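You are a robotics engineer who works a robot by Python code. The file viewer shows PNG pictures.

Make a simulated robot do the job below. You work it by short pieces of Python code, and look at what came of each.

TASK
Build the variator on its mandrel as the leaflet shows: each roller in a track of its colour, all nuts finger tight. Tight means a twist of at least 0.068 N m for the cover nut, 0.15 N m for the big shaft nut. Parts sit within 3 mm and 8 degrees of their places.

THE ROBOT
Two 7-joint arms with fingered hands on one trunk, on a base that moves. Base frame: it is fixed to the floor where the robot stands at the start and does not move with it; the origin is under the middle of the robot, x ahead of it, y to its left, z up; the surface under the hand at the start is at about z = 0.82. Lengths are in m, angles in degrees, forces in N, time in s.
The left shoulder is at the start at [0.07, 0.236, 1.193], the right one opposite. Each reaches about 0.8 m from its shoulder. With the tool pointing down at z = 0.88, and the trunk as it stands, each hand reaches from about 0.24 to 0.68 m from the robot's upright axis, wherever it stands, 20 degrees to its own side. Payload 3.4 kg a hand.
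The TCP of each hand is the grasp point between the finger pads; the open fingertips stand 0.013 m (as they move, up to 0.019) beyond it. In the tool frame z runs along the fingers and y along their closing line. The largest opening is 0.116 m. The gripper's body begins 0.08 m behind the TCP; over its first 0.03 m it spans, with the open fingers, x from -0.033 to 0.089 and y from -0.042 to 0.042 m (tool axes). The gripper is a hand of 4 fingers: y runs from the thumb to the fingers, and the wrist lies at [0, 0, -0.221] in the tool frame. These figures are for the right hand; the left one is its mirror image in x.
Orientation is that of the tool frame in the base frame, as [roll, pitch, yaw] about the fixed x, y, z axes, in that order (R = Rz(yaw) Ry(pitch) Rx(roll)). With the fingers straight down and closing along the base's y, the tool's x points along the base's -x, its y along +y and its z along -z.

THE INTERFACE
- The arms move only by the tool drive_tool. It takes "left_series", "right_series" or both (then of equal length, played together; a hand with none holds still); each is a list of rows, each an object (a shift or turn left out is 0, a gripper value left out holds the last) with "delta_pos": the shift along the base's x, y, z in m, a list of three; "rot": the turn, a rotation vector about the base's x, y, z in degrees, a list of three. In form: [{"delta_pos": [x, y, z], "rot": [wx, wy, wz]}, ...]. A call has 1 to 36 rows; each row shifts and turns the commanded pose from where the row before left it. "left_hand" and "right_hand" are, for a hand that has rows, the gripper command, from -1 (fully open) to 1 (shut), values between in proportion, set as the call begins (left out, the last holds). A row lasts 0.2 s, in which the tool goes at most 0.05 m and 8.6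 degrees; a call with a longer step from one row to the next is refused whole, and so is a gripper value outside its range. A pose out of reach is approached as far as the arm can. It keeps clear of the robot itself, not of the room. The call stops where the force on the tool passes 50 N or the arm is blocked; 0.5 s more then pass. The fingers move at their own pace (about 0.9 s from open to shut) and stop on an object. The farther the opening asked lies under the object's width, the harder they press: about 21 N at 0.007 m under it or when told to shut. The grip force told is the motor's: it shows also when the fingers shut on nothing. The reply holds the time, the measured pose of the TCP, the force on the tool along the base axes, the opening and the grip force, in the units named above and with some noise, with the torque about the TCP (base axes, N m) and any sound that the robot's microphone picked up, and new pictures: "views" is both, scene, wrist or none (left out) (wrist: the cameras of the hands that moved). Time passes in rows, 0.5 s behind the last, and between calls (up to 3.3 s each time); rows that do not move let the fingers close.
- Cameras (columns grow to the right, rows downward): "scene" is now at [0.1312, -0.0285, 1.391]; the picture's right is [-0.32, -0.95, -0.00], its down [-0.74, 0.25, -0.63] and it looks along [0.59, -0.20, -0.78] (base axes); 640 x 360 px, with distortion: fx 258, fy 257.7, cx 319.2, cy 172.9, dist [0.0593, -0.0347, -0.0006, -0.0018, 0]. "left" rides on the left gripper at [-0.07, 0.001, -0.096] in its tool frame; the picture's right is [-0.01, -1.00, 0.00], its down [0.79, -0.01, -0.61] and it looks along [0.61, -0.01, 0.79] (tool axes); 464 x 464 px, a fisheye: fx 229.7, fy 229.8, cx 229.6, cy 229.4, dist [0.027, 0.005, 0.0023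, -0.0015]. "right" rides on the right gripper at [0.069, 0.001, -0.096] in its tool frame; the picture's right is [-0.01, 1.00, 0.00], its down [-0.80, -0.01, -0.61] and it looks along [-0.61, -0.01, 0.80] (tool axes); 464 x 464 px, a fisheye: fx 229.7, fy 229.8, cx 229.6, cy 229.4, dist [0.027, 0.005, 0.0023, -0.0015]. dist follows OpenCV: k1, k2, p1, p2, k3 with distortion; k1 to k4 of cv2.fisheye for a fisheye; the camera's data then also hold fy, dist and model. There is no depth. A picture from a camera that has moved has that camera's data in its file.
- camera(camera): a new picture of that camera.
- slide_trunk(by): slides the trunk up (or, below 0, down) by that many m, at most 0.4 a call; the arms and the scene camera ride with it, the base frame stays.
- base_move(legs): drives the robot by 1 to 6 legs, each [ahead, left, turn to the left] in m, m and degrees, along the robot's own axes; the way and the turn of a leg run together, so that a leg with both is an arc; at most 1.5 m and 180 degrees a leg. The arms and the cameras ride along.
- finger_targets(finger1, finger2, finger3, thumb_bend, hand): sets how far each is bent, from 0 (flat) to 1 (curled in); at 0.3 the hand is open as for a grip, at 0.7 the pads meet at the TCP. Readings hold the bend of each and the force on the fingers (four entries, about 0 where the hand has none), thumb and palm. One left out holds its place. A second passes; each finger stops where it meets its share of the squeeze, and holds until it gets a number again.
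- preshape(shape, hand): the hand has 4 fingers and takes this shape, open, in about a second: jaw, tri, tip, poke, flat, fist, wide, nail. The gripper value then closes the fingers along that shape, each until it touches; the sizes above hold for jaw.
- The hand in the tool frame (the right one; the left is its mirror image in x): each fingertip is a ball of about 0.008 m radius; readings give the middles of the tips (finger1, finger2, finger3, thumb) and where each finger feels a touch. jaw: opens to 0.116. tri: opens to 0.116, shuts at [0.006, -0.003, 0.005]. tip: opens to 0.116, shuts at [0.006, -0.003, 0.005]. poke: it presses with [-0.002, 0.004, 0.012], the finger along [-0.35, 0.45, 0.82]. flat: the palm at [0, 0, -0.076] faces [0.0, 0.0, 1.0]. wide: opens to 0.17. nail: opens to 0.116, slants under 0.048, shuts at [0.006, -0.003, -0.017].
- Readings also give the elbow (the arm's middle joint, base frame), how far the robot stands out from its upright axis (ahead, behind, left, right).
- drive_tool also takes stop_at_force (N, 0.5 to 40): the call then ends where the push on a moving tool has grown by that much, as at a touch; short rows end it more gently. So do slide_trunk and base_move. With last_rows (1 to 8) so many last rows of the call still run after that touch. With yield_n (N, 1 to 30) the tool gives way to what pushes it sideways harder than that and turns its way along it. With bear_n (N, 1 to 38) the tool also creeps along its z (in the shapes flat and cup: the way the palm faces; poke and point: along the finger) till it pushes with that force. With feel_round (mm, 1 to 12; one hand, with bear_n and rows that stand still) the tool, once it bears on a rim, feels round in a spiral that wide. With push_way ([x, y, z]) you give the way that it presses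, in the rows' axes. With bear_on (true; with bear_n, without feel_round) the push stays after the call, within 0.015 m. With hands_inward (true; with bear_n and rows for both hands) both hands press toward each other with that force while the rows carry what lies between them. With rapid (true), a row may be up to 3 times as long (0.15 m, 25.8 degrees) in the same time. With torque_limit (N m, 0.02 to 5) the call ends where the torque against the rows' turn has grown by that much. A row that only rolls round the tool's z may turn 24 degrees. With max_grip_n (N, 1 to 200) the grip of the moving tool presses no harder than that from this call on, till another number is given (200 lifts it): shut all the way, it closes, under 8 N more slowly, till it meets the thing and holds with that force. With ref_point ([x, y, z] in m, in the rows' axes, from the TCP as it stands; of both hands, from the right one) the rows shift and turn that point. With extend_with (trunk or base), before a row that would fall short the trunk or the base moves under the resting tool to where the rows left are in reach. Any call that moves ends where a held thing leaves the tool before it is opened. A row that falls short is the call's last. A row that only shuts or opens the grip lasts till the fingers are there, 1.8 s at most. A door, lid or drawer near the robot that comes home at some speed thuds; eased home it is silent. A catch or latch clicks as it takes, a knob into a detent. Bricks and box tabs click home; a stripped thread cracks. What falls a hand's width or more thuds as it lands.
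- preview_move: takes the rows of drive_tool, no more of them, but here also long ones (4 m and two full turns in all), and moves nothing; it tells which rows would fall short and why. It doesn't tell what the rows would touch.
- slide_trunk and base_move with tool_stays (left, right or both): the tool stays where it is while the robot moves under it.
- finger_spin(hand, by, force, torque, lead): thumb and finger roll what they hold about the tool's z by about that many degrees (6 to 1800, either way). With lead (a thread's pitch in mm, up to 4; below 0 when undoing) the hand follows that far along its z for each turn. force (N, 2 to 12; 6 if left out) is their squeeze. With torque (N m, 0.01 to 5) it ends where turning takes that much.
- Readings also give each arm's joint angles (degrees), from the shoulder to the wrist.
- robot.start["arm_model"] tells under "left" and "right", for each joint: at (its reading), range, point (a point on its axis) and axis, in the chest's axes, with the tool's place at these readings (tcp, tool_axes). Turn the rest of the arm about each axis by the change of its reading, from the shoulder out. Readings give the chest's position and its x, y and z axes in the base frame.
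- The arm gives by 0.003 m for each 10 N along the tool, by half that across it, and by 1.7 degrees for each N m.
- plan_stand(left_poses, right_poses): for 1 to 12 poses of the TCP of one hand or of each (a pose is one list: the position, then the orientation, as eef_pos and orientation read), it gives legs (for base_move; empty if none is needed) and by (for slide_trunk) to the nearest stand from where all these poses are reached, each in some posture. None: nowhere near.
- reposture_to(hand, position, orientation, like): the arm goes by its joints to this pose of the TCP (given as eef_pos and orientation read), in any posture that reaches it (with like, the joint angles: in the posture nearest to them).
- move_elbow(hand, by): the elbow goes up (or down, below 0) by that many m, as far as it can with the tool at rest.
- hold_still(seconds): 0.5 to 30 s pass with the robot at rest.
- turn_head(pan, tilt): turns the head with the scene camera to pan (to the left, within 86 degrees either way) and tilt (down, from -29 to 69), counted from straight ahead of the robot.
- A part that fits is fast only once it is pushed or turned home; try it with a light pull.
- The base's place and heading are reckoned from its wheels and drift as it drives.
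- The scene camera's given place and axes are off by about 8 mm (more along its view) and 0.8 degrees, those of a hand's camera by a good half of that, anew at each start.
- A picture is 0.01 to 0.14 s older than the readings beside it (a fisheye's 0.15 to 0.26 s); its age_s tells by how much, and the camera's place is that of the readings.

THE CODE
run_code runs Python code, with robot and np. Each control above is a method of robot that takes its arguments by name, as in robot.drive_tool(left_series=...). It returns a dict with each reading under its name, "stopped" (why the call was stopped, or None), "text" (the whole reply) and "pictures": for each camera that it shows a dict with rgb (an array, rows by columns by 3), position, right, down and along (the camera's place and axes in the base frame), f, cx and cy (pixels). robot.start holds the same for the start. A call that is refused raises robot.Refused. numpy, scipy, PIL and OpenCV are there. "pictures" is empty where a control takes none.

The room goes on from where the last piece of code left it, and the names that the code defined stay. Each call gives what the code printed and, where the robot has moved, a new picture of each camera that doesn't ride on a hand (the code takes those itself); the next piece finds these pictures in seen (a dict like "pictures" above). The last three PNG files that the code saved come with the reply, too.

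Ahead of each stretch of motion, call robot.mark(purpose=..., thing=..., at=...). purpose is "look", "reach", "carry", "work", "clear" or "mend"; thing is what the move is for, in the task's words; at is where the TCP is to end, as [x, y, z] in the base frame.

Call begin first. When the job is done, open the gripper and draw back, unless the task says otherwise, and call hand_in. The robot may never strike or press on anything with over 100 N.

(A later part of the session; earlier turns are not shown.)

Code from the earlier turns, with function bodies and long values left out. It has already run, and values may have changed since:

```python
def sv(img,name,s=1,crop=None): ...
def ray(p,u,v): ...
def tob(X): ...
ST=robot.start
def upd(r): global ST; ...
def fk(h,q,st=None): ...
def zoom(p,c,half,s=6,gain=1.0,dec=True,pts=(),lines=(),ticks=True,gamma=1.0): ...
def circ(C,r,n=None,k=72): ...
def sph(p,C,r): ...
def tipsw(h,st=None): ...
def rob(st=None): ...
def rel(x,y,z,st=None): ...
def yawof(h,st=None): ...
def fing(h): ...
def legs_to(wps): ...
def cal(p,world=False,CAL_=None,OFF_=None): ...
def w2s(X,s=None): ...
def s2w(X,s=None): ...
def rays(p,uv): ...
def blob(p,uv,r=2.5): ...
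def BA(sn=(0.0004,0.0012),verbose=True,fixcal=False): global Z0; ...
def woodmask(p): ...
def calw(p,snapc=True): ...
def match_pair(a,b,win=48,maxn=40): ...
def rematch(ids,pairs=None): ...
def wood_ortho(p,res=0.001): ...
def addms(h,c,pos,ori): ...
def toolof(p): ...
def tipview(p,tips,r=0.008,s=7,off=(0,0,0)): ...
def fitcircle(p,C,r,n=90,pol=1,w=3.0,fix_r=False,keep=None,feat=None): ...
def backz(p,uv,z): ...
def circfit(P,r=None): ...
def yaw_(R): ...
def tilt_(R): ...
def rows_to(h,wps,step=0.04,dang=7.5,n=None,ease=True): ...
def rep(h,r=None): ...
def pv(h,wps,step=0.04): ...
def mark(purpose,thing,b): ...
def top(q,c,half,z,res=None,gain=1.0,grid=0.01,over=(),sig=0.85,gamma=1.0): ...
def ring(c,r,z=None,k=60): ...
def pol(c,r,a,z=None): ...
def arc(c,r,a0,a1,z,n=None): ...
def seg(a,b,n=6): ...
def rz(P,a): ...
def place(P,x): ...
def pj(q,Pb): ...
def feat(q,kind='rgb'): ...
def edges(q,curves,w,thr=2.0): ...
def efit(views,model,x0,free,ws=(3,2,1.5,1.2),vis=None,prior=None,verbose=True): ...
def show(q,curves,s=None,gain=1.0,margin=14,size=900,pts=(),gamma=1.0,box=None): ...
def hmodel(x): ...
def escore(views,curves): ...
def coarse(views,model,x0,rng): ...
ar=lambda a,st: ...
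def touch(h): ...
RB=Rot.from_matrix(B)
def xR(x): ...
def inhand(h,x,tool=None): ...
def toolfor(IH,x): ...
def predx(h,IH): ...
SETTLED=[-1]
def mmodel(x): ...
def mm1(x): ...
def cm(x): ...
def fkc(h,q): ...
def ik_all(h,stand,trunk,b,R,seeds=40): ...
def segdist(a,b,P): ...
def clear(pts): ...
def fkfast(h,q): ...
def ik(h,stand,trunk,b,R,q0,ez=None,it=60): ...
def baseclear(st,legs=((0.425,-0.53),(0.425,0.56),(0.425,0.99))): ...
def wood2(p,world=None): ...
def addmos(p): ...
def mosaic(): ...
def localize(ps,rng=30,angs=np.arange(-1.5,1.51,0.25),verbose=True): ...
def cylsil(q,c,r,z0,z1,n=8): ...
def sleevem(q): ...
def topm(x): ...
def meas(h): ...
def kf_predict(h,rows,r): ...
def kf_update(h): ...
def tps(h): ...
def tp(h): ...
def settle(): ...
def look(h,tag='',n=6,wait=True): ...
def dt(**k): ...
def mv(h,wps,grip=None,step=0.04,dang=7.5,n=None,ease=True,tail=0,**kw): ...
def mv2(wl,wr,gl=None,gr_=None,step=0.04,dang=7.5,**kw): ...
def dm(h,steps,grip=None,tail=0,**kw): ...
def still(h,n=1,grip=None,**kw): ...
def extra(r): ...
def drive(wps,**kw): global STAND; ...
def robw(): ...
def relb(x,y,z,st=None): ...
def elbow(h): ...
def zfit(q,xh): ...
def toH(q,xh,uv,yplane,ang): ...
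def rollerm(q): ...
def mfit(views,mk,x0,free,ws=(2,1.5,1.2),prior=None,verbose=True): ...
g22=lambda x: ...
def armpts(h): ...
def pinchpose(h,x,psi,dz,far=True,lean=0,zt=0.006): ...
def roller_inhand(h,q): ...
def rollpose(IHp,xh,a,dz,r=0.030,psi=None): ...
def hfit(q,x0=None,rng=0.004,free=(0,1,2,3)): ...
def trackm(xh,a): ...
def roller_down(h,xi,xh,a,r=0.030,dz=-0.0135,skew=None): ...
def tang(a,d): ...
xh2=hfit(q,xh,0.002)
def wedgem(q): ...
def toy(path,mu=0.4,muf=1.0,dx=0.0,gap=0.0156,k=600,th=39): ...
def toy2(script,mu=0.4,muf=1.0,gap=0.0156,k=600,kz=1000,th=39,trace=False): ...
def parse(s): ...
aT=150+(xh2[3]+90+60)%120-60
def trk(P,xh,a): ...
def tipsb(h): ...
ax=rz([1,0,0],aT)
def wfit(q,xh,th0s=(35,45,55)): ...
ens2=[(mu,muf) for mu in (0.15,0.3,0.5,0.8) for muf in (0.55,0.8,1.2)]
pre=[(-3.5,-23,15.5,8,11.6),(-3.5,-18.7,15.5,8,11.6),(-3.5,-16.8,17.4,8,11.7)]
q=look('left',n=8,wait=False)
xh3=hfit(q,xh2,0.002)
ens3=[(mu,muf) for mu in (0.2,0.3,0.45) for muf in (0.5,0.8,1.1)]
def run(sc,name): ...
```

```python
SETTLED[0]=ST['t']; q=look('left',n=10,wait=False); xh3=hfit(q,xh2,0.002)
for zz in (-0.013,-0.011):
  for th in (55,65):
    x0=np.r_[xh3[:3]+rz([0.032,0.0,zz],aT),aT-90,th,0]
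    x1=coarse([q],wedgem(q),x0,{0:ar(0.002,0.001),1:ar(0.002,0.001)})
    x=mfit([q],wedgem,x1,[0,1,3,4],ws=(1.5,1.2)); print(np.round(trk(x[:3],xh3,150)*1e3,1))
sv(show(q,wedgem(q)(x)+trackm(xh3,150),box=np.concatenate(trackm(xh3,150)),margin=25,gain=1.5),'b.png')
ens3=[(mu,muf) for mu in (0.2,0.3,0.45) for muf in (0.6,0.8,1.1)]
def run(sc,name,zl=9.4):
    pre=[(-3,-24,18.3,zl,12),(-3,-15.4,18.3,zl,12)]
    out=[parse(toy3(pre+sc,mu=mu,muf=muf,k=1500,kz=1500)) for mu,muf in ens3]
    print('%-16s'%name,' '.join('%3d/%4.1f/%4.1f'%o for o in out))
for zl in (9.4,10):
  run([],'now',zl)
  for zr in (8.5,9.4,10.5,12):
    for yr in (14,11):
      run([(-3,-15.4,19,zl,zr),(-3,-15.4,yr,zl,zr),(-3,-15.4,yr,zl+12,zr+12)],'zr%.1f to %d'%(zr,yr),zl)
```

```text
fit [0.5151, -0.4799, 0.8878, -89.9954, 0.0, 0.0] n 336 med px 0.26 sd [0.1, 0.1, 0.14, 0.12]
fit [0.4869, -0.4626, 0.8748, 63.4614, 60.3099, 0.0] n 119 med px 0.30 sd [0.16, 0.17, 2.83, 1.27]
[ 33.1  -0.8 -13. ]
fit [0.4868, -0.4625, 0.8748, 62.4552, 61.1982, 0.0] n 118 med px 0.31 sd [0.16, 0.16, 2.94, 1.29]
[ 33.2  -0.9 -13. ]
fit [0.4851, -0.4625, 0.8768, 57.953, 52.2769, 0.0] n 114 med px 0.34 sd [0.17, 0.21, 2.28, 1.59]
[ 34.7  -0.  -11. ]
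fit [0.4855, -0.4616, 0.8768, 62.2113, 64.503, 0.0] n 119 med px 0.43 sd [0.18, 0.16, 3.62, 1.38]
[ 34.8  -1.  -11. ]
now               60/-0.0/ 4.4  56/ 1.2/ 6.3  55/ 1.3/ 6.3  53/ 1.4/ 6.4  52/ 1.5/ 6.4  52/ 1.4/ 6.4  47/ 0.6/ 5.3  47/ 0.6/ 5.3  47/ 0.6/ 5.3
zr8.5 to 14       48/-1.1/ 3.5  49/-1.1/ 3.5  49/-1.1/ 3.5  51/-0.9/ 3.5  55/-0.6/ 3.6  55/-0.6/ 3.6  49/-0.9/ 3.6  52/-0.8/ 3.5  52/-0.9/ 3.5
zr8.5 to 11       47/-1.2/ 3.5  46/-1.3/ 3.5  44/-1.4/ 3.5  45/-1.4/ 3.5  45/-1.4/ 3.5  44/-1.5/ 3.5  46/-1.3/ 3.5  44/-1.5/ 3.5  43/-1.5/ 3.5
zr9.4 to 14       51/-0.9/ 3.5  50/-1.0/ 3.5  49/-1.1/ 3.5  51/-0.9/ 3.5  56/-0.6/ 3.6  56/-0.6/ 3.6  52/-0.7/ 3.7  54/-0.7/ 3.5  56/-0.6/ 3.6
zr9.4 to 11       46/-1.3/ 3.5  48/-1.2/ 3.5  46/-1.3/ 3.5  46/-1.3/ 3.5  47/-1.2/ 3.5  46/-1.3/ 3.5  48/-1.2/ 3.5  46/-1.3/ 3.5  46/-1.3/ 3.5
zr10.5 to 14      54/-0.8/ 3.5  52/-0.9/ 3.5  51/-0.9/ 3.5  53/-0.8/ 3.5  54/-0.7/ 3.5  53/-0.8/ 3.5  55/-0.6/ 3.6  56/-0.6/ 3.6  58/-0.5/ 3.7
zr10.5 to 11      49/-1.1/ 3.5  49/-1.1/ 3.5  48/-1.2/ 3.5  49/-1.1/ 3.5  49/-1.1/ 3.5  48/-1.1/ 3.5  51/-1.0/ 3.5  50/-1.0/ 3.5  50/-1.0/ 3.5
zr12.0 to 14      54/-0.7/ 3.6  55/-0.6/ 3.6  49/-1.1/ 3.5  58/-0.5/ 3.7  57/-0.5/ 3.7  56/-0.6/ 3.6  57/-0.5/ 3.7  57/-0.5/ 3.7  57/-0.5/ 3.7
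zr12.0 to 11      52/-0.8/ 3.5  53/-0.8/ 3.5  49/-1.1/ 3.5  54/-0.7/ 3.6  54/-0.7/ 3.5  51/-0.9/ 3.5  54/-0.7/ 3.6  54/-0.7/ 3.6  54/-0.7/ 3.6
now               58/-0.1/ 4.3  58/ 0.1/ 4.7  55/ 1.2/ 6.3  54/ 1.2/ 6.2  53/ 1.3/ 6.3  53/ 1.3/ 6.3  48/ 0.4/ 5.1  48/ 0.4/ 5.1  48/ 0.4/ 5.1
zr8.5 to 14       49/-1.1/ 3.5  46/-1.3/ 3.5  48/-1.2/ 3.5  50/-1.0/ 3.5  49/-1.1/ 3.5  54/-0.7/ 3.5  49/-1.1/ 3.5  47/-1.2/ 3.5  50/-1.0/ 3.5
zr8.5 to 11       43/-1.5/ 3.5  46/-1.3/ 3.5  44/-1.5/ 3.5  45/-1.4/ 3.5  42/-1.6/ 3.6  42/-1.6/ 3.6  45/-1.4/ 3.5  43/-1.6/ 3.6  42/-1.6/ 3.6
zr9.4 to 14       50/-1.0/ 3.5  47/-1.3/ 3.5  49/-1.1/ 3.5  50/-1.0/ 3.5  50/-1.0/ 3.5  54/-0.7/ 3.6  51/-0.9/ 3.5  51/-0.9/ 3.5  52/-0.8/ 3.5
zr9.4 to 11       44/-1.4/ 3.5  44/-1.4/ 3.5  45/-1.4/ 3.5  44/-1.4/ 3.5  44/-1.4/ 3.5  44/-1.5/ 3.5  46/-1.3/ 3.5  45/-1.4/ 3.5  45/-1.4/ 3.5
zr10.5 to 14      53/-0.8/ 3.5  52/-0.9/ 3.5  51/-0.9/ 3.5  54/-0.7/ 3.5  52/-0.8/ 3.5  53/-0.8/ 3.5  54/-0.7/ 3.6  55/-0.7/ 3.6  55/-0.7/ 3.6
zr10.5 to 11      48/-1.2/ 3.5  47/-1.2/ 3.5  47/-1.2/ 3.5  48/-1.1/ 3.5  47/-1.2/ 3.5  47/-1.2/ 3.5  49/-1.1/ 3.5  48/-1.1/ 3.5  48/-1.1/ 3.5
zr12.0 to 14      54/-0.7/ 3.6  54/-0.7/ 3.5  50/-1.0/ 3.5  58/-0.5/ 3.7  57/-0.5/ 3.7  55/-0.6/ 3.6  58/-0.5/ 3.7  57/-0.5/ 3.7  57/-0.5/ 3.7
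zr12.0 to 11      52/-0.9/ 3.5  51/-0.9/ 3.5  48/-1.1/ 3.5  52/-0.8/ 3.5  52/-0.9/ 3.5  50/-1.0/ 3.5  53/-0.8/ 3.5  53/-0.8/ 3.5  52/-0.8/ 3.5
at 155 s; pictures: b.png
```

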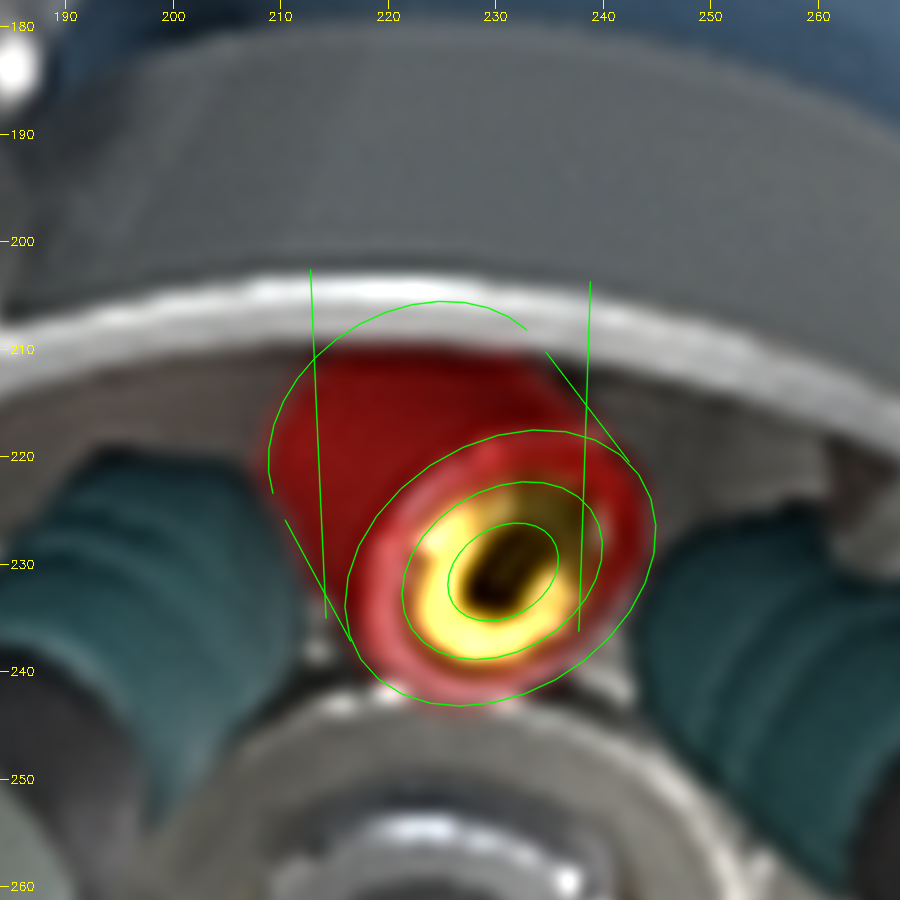

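```python
ens3=[(mu,muf) for mu in (0.1,0.15,0.2,0.3,0.45) for muf in (0.6,1.0)]
def run(sc,name):
    out=[parse(toy3(sc,mu=mu,muf=muf,k=1500,kz=1500,th=50)) for mu,muf in ens3]
    print('%-20s'%name,' '.join('%3d/%4.1f/%4.1f'%o for o in out))
for zr in (8,8.7,9.4,10.2):
  for yr in (13,11,9,7):
    run([(-3,-27,20,10,zr),(-3,-27,yr,10,zr)],'hold zr%.1f %d'%(zr,yr))
print()
for zr in (8,9.4):
  for zl in (9.4,10.4):
    for yr in (13,11,9):
      run([(-3,-27,20,zl,zr),(-3,-27,yr,zl,zr),(-3,yr-21,yr,zl,zr),(-3,yr-21,yr,zl+10,zr+10)],'zr%.1f zl%.1f %d'%(zr,zl,yr))
# finger slant from the picture
b,R=tp('left'); Rb=RB*R
def intool(q,u,v,x=0.019):
    o=Rb.inv().apply(tob(q['position'])-b); d=Rb.inv().apply(tob(ray(q,u,v))); return np.round((o+d*(x-o[0])/d[0])*1e3,1)
sv(zoom(q,(228,250),75,6,1.8),'a.png')
```

```text
hold zr8.0 13         33/-2.2/ 4.2  33/-2.2/ 4.2  33/-2.2/ 4.2  33/-2.2/ 4.2  34/-2.1/ 4.1  33/-2.2/ 4.2  35/-2.1/ 4.0  34/-2.2/ 4.2  37/-1.9/ 3.8  36/-2.1/ 4.1
hold zr8.0 11         25/-2.6/ 5.2  25/-2.6/ 5.2  27/-2.6/ 5.0  26/-2.6/ 5.1  28/-2.5/ 4.8  28/-2.6/ 4.9  31/-2.3/ 4.4  30/-2.5/ 4.6  35/-2.1/ 3.9  33/-2.2/ 4.2
hold zr8.0 9          26/-3.0/ 5.6  26/-2.9/ 5.5  27/-2.9/ 5.4  27/-2.9/ 5.4  28/-2.8/ 5.0  28/-2.8/ 5.1  30/-2.5/ 4.5  30/-2.7/ 4.8  34/-2.2/ 4.0  32/-2.4/ 4.3
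hold zr8.0 7          29/-3.4/ 6.0  27/-3.5/ 6.3  29/-3.4/ 5.9  29/-3.4/ 5.8  30/-3.1/ 5.3  28/-3.6/ 6.4  31/-2.8/ 4.7  31/-3.0/ 5.0  33/-2.3/ 4.1  33/-2.6/ 4.4
hold zr8.7 13         37/-2.0/ 3.9  37/-2.0/ 3.9  37/-2.0/ 3.9  37/-2.0/ 3.9  37/-1.9/ 3.9  37/-2.0/ 3.9  38/-1.9/ 3.8  37/-2.0/ 3.9  40/-1.8/ 3.7  39/-2.0/ 3.9
hold zr8.7 11         27/-2.6/ 5.0  27/-2.6/ 5.0  29/-2.5/ 4.8  29/-2.5/ 4.8  30/-2.4/ 4.6  30/-2.6/ 4.8  33/-2.2/ 4.2  32/-2.4/ 4.5  37/-2.0/ 3.8  36/-2.2/ 4.1
hold zr8.7 9          28/-3.0/ 5.6  28/-3.0/ 5.5  30/-2.9/ 5.1  29/-2.9/ 5.2  30/-2.8/ 4.9  31/-2.8/ 5.0  32/-2.4/ 4.4  33/-2.6/ 4.7  36/-2.1/ 3.9  34/-2.4/ 4.3
hold zr8.7 7          31/-3.5/ 5.9  31/-3.5/ 5.9  32/-3.2/ 5.4  32/-3.3/ 5.5  33/-3.1/ 5.1  33/-3.2/ 5.3  34/-2.7/ 4.6  34/-2.9/ 4.9  34/-2.5/ 4.3  35/-2.8/ 4.7
hold zr9.4 13         40/-1.7/ 3.7  40/-1.7/ 3.7  40/-1.7/ 3.7  40/-1.7/ 3.7  41/-1.7/ 3.7  40/-1.7/ 3.7  41/-1.7/ 3.6  40/-1.7/ 3.7  43/-1.6/ 3.6  42/-1.7/ 3.6
hold zr9.4 11         30/-2.5/ 4.7  30/-2.5/ 4.8  31/-2.4/ 4.5  31/-2.5/ 4.6  32/-2.3/ 4.4  32/-2.5/ 4.6  35/-2.1/ 4.0  35/-2.4/ 4.4  39/-1.8/ 3.7  38/-2.0/ 3.9
hold zr9.4 9          31/-2.9/ 5.2  30/-2.9/ 5.2  32/-2.8/ 4.9  32/-2.8/ 5.0  33/-2.6/ 4.7  33/-2.7/ 4.8  35/-2.4/ 4.3  35/-2.6/ 4.6  38/-2.0/ 3.7  37/-2.2/ 4.0
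hold zr9.4 7          33/-3.4/ 5.6  32/-3.5/ 5.9  34/-3.2/ 5.3  34/-3.3/ 5.4  35/-3.0/ 5.0  35/-3.1/ 5.2  36/-2.7/ 4.6  36/-3.0/ 5.0  38/-2.2/ 3.9  37/-2.7/ 4.5
hold zr10.2 13        45/-1.4/ 3.5  45/-1.4/ 3.5  45/-1.4/ 3.5  45/-1.4/ 3.5  45/-1.4/ 3.5  45/-1.4/ 3.5  45/-1.4/ 3.5  45/-1.4/ 3.5  44/-1.4/ 3.5  44/-1.4/ 3.5
hold zr10.2 11        32/-2.3/ 4.4  32/-2.4/ 4.5  34/-2.3/ 4.3  34/-2.4/ 4.4  35/-2.2/ 4.1  35/-2.4/ 4.4  38/-2.0/ 3.8  38/-2.3/ 4.2  42/-1.7/ 3.6  41/-1.7/ 3.6
hold zr10.2 9         33/-2.8/ 4.9  33/-2.8/ 5.0  34/-2.7/ 4.7  34/-2.7/ 4.9  35/-2.5/ 4.5  35/-2.7/ 4.8  37/-2.3/ 4.1  37/-2.5/ 4.5  40/-1.8/ 3.6  40/-2.0/ 3.7
hold zr10.2 7         35/-3.2/ 5.4  35/-3.3/ 5.4  36/-3.1/ 5.1  36/-3.2/ 5.3  37/-2.9/ 4.9  37/-3.1/ 5.1  39/-2.7/ 4.4  39/-2.9/ 4.8  40/-2.1/ 3.8  40/-2.3/ 4.0

zr8.0 zl9.4 13        -2/ 2.4/15.5  40/-1.5/ 3.9  -2/ 2.4/15.3  43/ 0.4/ 5.3  -2/ 2.4/15.1   9/ 4.7/13.4  -2/ 2.3/13.9  -2/ 2.4/14.9  50/ 0.4/ 5.1  -2/ 2.3/13.6
zr8.0 zl9.4 11        -3/ 0.2/13.3  -3/ 0.2/13.1  -3/ 0.1/12.8  -3/ 0.2/13.1  -3/ 0.4/17.3  -3/ 0.4/16.5  -3/ 0.4/16.7  -3/ 0.4/15.7  44/ 0.4/ 5.2  -2/ 0.3/14.0
zr8.0 zl9.4 9         -3/-1.8/14.1  -3/-1.8/13.4  -3/-1.8/13.9  -3/-1.8/13.4  -3/-1.8/13.1  -3/-1.8/12.9  -2/-1.7/14.2  -3/-1.7/14.4  48/-0.8/ 3.9   5/-0.7/11.0
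zr8.0 zl10.4 13       47/-1.2/ 3.5  48/-1.1/ 3.5  48/-1.2/ 3.5  46/-1.3/ 3.5  50/-0.1/ 4.5  50/-1.0/ 3.5  50/-0.2/ 4.4  49/ 0.2/ 4.8  49/-0.6/ 3.9  53/-0.2/ 4.3
zr8.0 zl10.4 11       -6/-0.2/13.0  -6/-0.2/12.7  -6/-0.2/12.4  -6/-0.2/12.8  -5/ 0.2/16.0  -5/ 0.2/15.6   2/ 1.2/12.3  -5/ 0.1/14.2  48/-1.1/ 3.5  41/-0.4/ 4.7
zr8.0 zl10.4 9        -6/-2.0/13.8  -6/-2.1/12.9  -6/-2.1/13.6  -6/-2.1/13.0  -5/-2.2/12.6  -5/-2.2/12.2  55/ 0.7/ 5.8   7/-0.4/11.4  40/-1.7/ 3.7  49/-0.9/ 3.7
zr9.4 zl9.4 13        39/-1.7/ 3.9  40/-1.5/ 3.9  41/-0.3/ 4.7  41/-1.3/ 3.9  42/ 0.1/ 5.0  40/-0.2/ 4.9  27/ 2.9/ 7.6  43/-0.4/ 4.6  27/ 2.0/ 7.1  26/ 2.4/ 7.3
zr9.4 zl9.4 11         0/ 0.6/15.6   0/ 0.7/15.0   0/ 0.6/14.9   6/ 2.0/13.8   5/ 1.5/13.0  14/ 2.9/12.6  58/-0.5/ 3.7  51/ 0.5/ 5.3  50/-1.0/ 3.5  56/-0.3/ 4.0
zr9.4 zl9.4 9          0/-1.4/15.0   0/-1.4/14.6   0/-1.4/14.4   1/-1.2/13.4  63/ 0.4/ 6.3  32/ 1.0/10.2  52/-0.9/ 3.5  59/-0.4/ 3.8  45/-1.4/ 3.5  49/-0.5/ 4.1
zr9.4 zl10.4 13       47/-1.2/ 3.5  47/-1.2/ 3.5  49/-1.1/ 3.5  45/-1.4/ 3.5  50/-1.0/ 3.5  50/-1.0/ 3.5  51/-0.7/ 3.8  50/-0.6/ 4.1  25/ 1.6/ 7.0  24/ 2.2/ 7.3
zr9.4 zl10.4 11       47/-1.3/ 3.5  47/-1.2/ 3.5  50/-1.0/ 3.5  50/-1.0/ 3.5  52/-0.9/ 3.5  53/-0.8/ 3.5  56/-0.6/ 3.6  57/-0.5/ 3.7  47/-1.2/ 3.5  56/-0.5/ 3.7
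zr9.4 zl10.4 9        47/-1.2/ 3.5  48/-1.2/ 3.5  47/-1.2/ 3.5  47/-1.2/ 3.5  52/-0.9/ 3.5  52/-0.9/ 3.5  47/-1.2/ 3.5  52/-0.8/ 3.5  42/-1.6/ 3.6  49/-1.1/ 3.5
at 155 s; pictures: a.png
```

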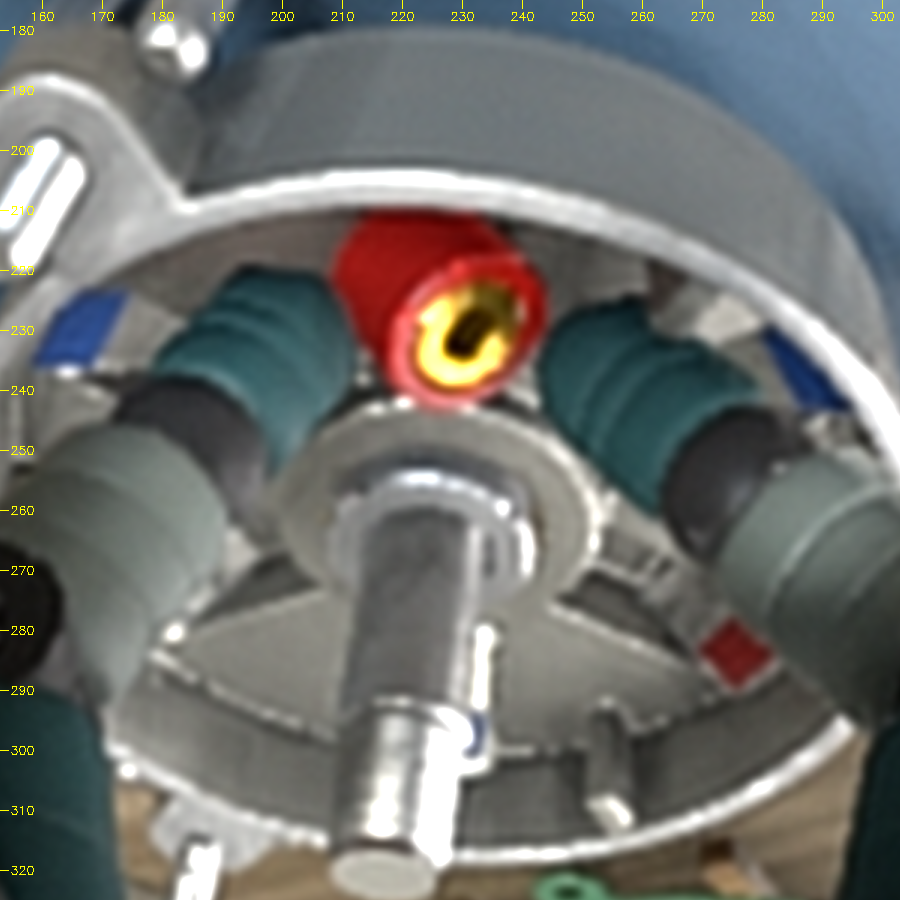

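```python
upd(robot.finger_targets(hand='left',finger2=0.607))
fing('left'); touch('left')
dm('left',[(rz([0,0.0015,-0.0012],aT),ax*-2.3,2),(rz([0,0.0006,-0.0016],aT),0,3)],tail=2)
fing('left'); touch('left')
q=look('left',n=8,wait=False); xh3=hfit(q,xh2,0.002)
print(np.round(trk(tipsb('left'),xh3,150)*1e3,1))
sv(show(q,trackm(xh3,150),box=np.concatenate(trackm(xh3,150)),margin=35,gain=1.5),'b.png')
```

```text
left fingers w 0.1712 bend [0.0, 0.6, 0.67, 0.0] tips [[-0.0189, 0.0939, -0.0129], [0.0195, 0.0204, 0.0095], [0.0189, -0.0133, 0.0035], [-0.0198, -0.0915, -0.0118]] ff [0.1, 6.4, 0.4, 0.0, 0.0, 0.0]
touch [None, [0.0179, 0.0225, 0.0172], [0.0106, -0.0194, -0.0002], None] meanF [-0.13 -1.14  3.88]
left t=156.9 at [ 0.4762 -0.4504  0.8859] yaw 149.8 tilt [-1.8 -3.7] F [ 0.1 -1.   0.6] M [-0.    0.01 -0.02] w 0.1712 g 0.2 j [  89  137 -106  116  -93   77   55] STOP: stopped in row 2 (left hand): the held thing left the tool; the commanded pose is now the measured one
left fingers w 0.1712 bend [0.0, 0.58, 0.66, 0.0] tips [[-0.0189, 0.0939, -0.0129], [0.0185, 0.0242, 0.0079], [0.0186, -0.0138, 0.0052], [-0.0198, -0.0915, -0.0118]] ff [0.0, 0.0, 0.6, 0.0, 0.0, 0.0]
touch [None, None, [0.0108, -0.0184, -0.0007], None] meanF None
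fit [0.5155, -0.4793, 0.8873, -89.9253, 0.0, 0.0] n 336 med px 0.27 sd [0.1, 0.09, 0.14, 0.12]
[[ 67.9  87.2  18.1]
 [ 30.1  19.4  -7.5]
 [ 29.8 -18.7  -7.6]
 [ 67.9 -97.6   3.6]]
at 157 s; pictures: scene, b.png
```

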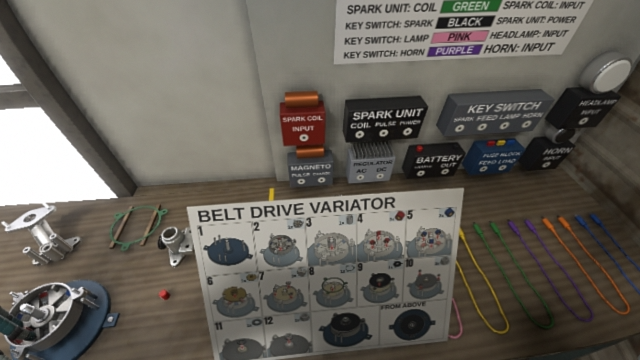

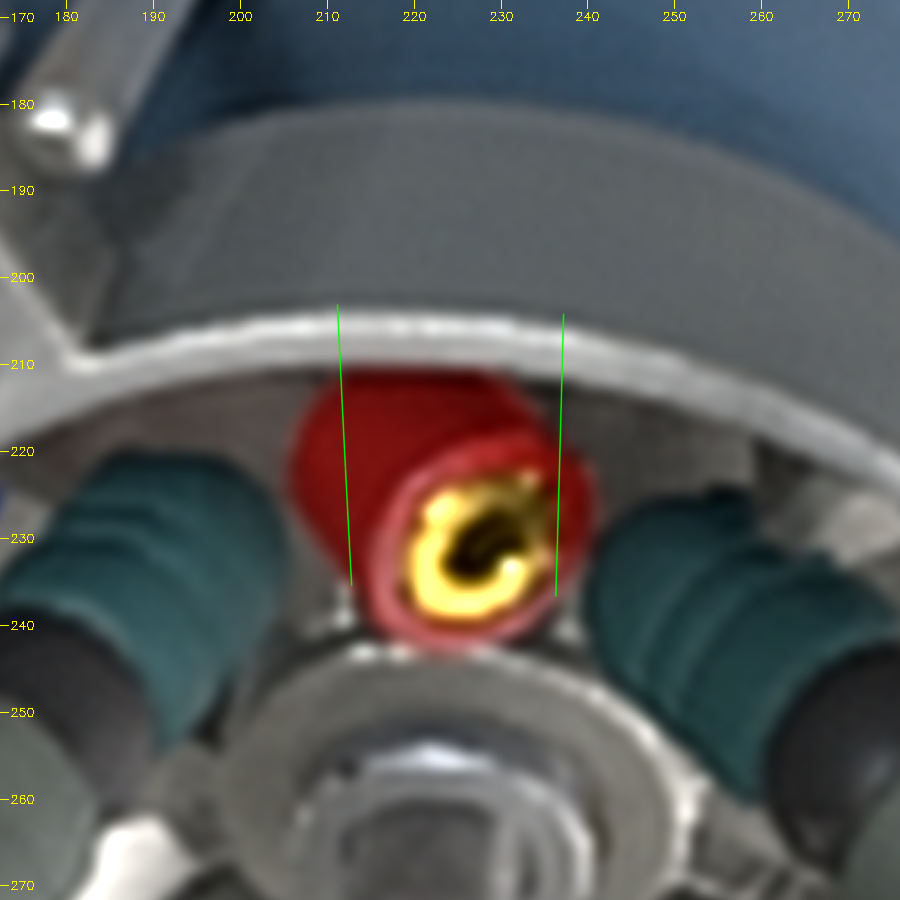

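```python
b,R=tp('left'); Rb=RB*R
im=zoom(q,(226,262),95,4.7,2.0); sv(im,'a.png')
T=np.array(ST['left_fingertips'])
L=[]
for t in T[1:3]:
    L.append(b+Rb.apply(t+0.008*np.c_[np.zeros(30),np.cos(np.linspace(0,6.3,30)),np.sin(np.linspace(0,6.3,30))]))
    for al in (30,45,60):
        s=np.sign(t[1]); L.append(b+Rb.apply(np.array([t,t+0.03*np.array([0,s*np.sin(np.radians(al)),-np.cos(np.radians(al))])])))
sv(zoom(q,(226,262),95,4.7,2.0,lines=[pj(q,l) for l in L]),'b.png')
```

```text
at 157 s; pictures: a.png, b.png
```

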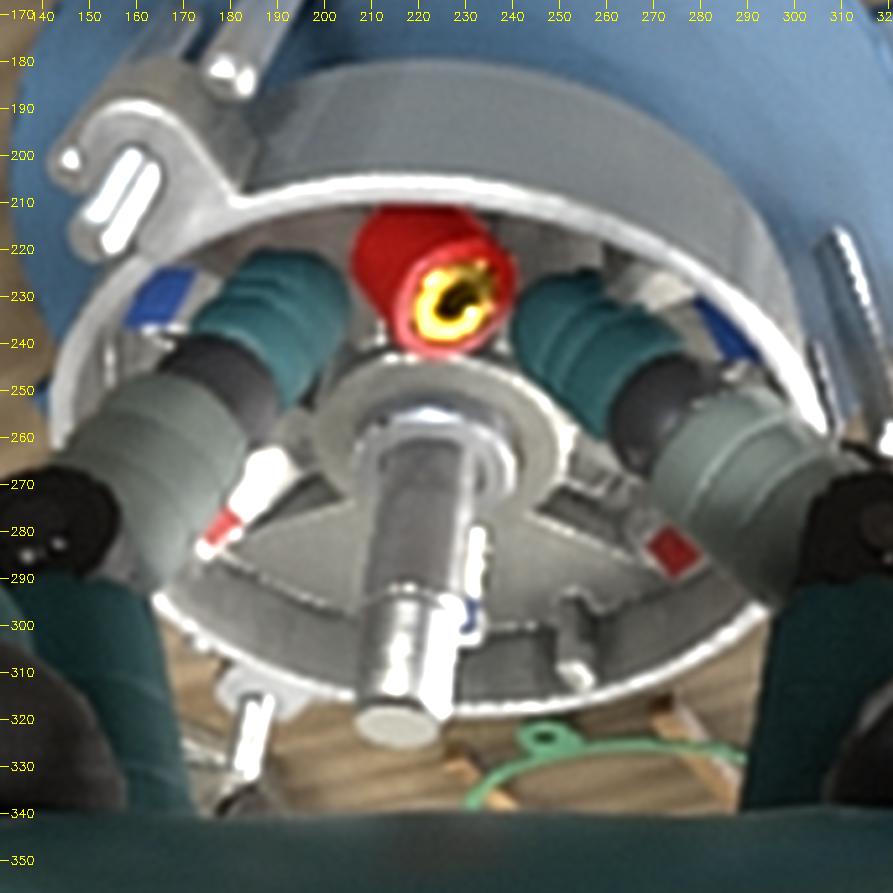

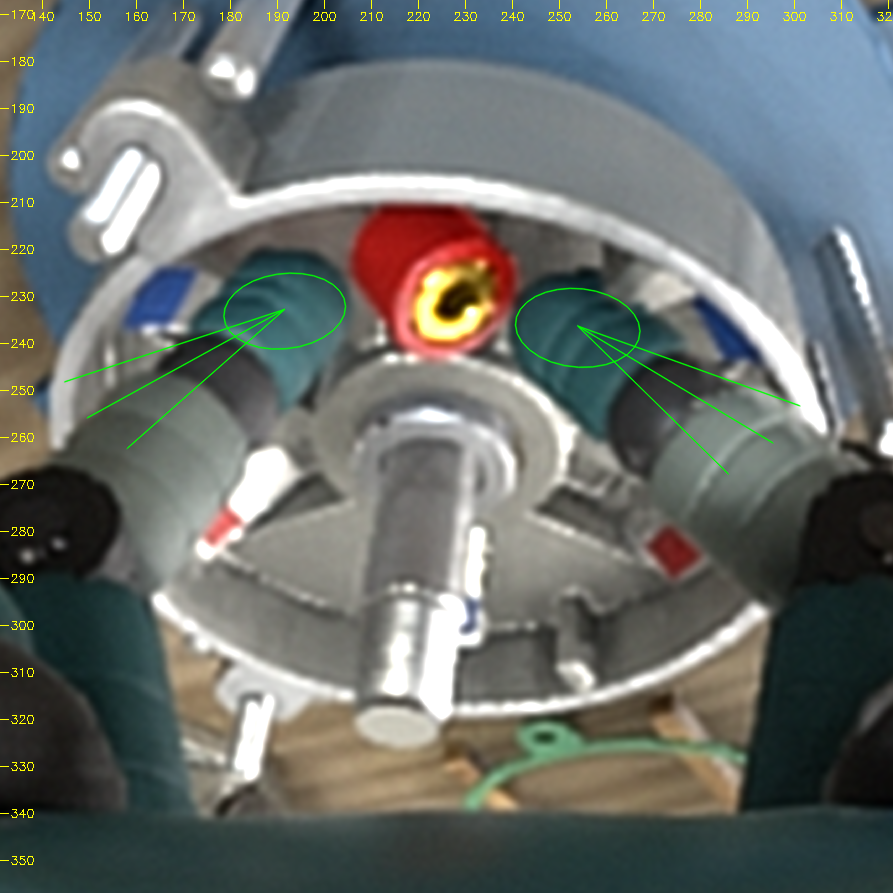

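```python
dm('left',[(rz([0,0.003,-0.0008],aT),ax*1.0,3),(rz([0,0.002,0],aT),0,2)],tail=2,stop_at_force=3.5)
fing('left'); touch('left')
q=look('left',n=8); xh3=hfit(q,xh2,0.002); fing('left'); touch('left')
print(np.round(trk(tipsb('left'),xh3,150)*1e3,1))
def wf(q,xh,ths=(30,40,50),zz=-0.013):
    for th in ths:
        x0=np.r_[xh[:3]+rz([0.032,0.0015,zz],aT),aT-90,th,0]
        x1=coarse([q],wedgem(q),x0,{0:ar(0.002,0.001),1:ar(0.002,0.001)})
        x=mfit([q],wedgem,x1,[0,1,3,4],ws=(1.5,1.2)); print(np.round(trk(x[:3],xh,150)*1e3,1))
    return x
x=wf(q,xh3)
sv(show(q,trackm(xh3,150),box=np.concatenate(trackm(xh3,150)),margin=35,gain=1.5),'b.png')
```

```text
left t=159.5 at [ 0.4738 -0.455   0.8851] yaw 149.8 tilt [-2.5 -4.6] F [ 0.3 -1.2  0.7] M [-0.02  0.01  0.  ] w 0.1712 g 0.6 j [  89  137 -106  117  -93   78   55] STOP: stopped in row 7 (left hand): the force on the tool changed by as much as was asked; the commanded pose now lies on the row's line, as far along as the tool got
left fingers w 0.1712 bend [0.0, 0.62, 0.66, 0.0] tips [[-0.0189, 0.0939, -0.0129], [0.0195, 0.0171, 0.009], [0.0186, -0.0138, 0.0052], [-0.0198, -0.0915, -0.0118]] ff [0.0, 1.3, 0.4, 0.0, 0.0, 0.0]
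touch [None, [0.0177, 0.0119, 0.0138], [0.0192, -0.0098, 0.0102], None] meanF [0.35 0.49 2.34]
fit [0.5157, -0.4799, 0.8871, -89.8029, 0.0, 0.0] n 340 med px 0.23 sd [0.1, 0.09, 0.14, 0.12]
left fingers w 0.1712 bend [0.0, 0.59, 0.66, 0.0] tips [[-0.0189, 0.0939, -0.0129], [0.019, 0.0229, 0.0076], [0.0186, -0.0138, 0.0052], [-0.0198, -0.0915, -0.0118]] ff [0.1, 0.0, 0.2, 0.0, 0.1, 0.0]
touch None meanF [-0.17  0.25  0.38]
[[ 68.3  91.5  19.3]
 [ 29.9  22.9  -7.4]
 [ 30.1 -13.9  -8.3]
 [ 68.  -93.1   1.4]]
fit [0.4867, -0.4661, 0.8741, 59.7732, 33.7116, 0.0] n 107 med px 0.38 sd [0.18, 0.2, 1.75, 1.71]
[ 32.1   2.4 -13. ]
fit [0.4867, -0.4656, 0.8741, 62.4397, 38.7884, 0.0] n 106 med px 0.33 sd [0.19, 0.19, 1.97, 1.51]
[ 32.3   2.1 -13. ]
fit [0.4867, -0.4643, 0.8741, 62.3768, 47.4192, 0.0] n 109 med px 0.36 sd [0.24, 0.15, 2.5, 1.28]
[ 33.    0.9 -13. ]
at 160 s; pictures: scene, b.png
```

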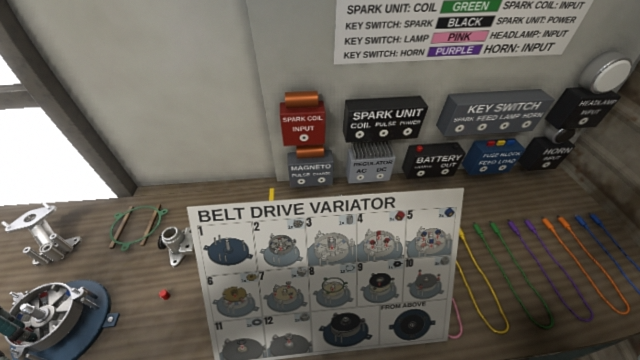

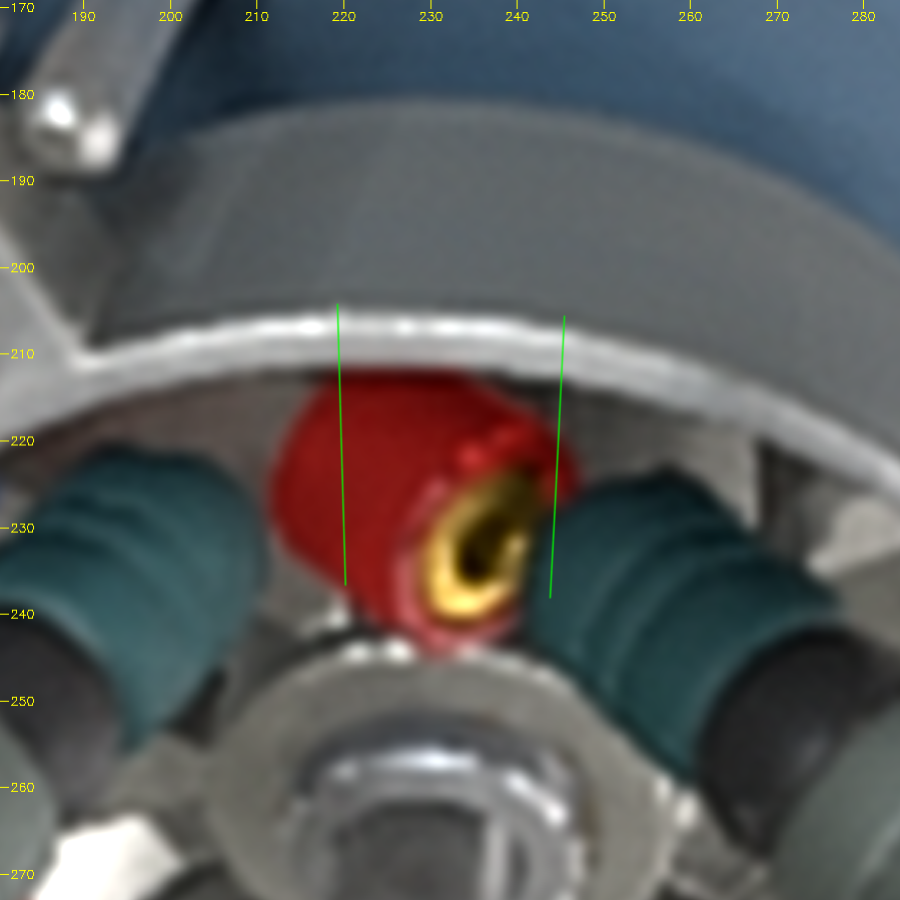

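```python
dm('left',[(rz([0,0.003,-0.0003],aT),0,4)],tail=2)
fing('left'); touch('left')
q=look('left',n=8,wait=False); xh3=hfit(q,xh2,0.002)
print(np.round(trk(tipsb('left'),xh3,150)*1e3,1))
x=wf(q,xh3,(25,35),-0.0125)
sv(show(q,trackm(xh3,150),box=np.concatenate(trackm(xh3,150)),margin=35,gain=1.5),'b.png')
```

```text
left t=161.9 at [ 0.4723 -0.4576  0.8848] yaw 149.8 tilt [-2.5 -4.6] F [2.3 2.  4.8] M [ 0.08 -0.15  0.05] w 0.1712 g 3.6 j [  89  138 -106  117  -93   77   55]
left fingers w 0.1712 bend [0.0, 0.6, 0.67, 0.0] tips [[-0.0189, 0.0939, -0.0129], [0.0197, 0.0207, 0.0068], [0.019, -0.012, 0.0045], [-0.0198, -0.0915, -0.0118]] ff [0.1, 0.0, 6.7, 0.0, 0.0, 0.1]
touch [None, None, [0.0179, -0.0122, 0.0128], None] meanF [1.06 1.14 2.87]
fit [0.5152, -0.4803, 0.8868, -89.2413, 0.0, 0.0] n 335 med px 0.28 sd [0.11, 0.09, 0.14, 0.13]
[[ 69.2  92.9  18.8]
 [ 29.5  22.3  -7. ]
 [ 29.7 -10.5  -7.6]
 [ 67.3 -91.7   1.6]]
fit [0.4853, -0.4676, 0.8743, 56.7379, 23.6653, 0.0] n 105 med px 0.43 sd [0.21, 0.2, 1.34, 1.51]
[ 32.4   3.5 -12.5]
fit [0.4852, -0.4666, 0.8743, 62.7199, 35.159, 0.0] n 103 med px 0.37 sd [0.21, 0.23, 1.99, 1.8]
[ 32.9   2.6 -12.5]
at 162 s; pictures: scene, b.png
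```

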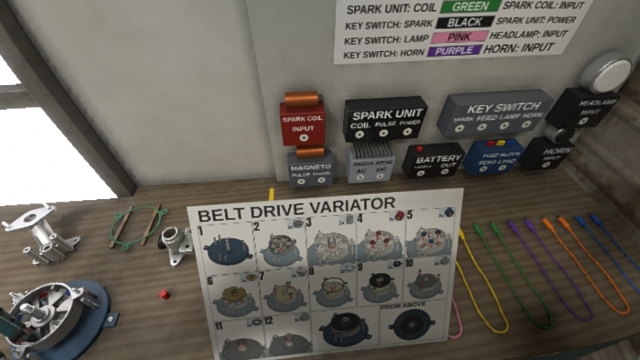

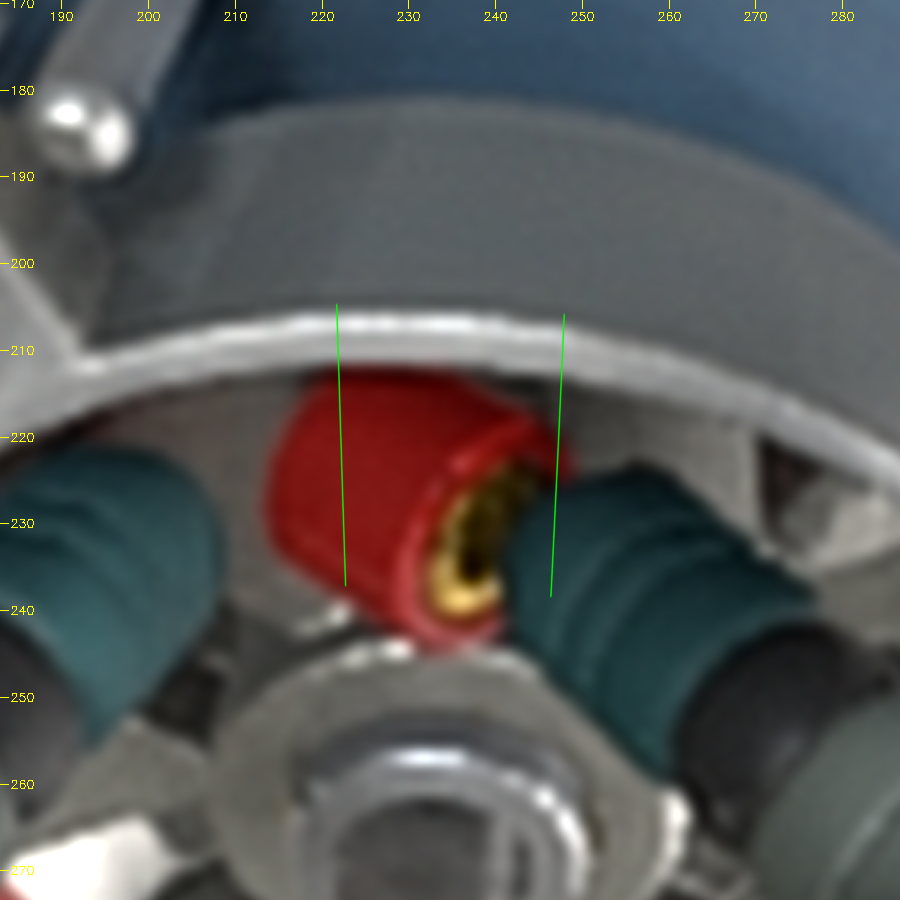

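```python
upd(robot.finger_targets(hand='left',finger2=0.70))
fing('left'); touch('left')
q=look('left',n=8); xh3=hfit(q,xh2,0.002); fing('left'); touch('left')
print(np.round(trk(tipsb('left'),xh3,150)*1e3,1))
sv(show(q,trackm(xh3,150),box=np.concatenate(trackm(xh3,150)),margin=35,gain=1.5),'b.png')
```

```text
left fingers w 0.1712 bend [0.0, 0.67, 0.65, 0.0] tips [[-0.0189, 0.0939, -0.0129], [0.0193, 0.0117, 0.0058], [0.019, -0.0142, 0.0068], [-0.0198, -0.0915, -0.0118]] ff [0.1, 3.4, 5.9, 0.0, 0.0, 0.0]
touch [None, [0.0169, 0.0071, 0.0093], [0.0179, -0.013, 0.013], None] meanF [-0.21 -0.34  3.47]
fit [0.515, -0.4799, 0.8857, -90.1198, 0.0, 0.0] n 339 med px 0.29 sd [0.11, 0.09, 0.15, 0.12]
left fingers w 0.1712 bend [0.0, 0.67, 0.66, 0.0] tips [[-0.0189, 0.0939, -0.0129], [0.0193, 0.0117, 0.0058], [0.019, -0.0142, 0.0068], [-0.0198, -0.0915, -0.0118]] ff [0.0, 4.4, 5.1, 0.1, 0.0, 0.0]
touch [None, [0.016, 0.0075, 0.0095], [0.0183, -0.0108, 0.0111], None] meanF [0.82 0.65 4.11]
[[ 67.3  94.2  20. ]
 [ 29.1  13.9  -5.7]
 [ 29.4 -11.8  -9. ]
 [ 68.2 -90.4   2.7]]
at 164 s; pictures: scene, b.png
```

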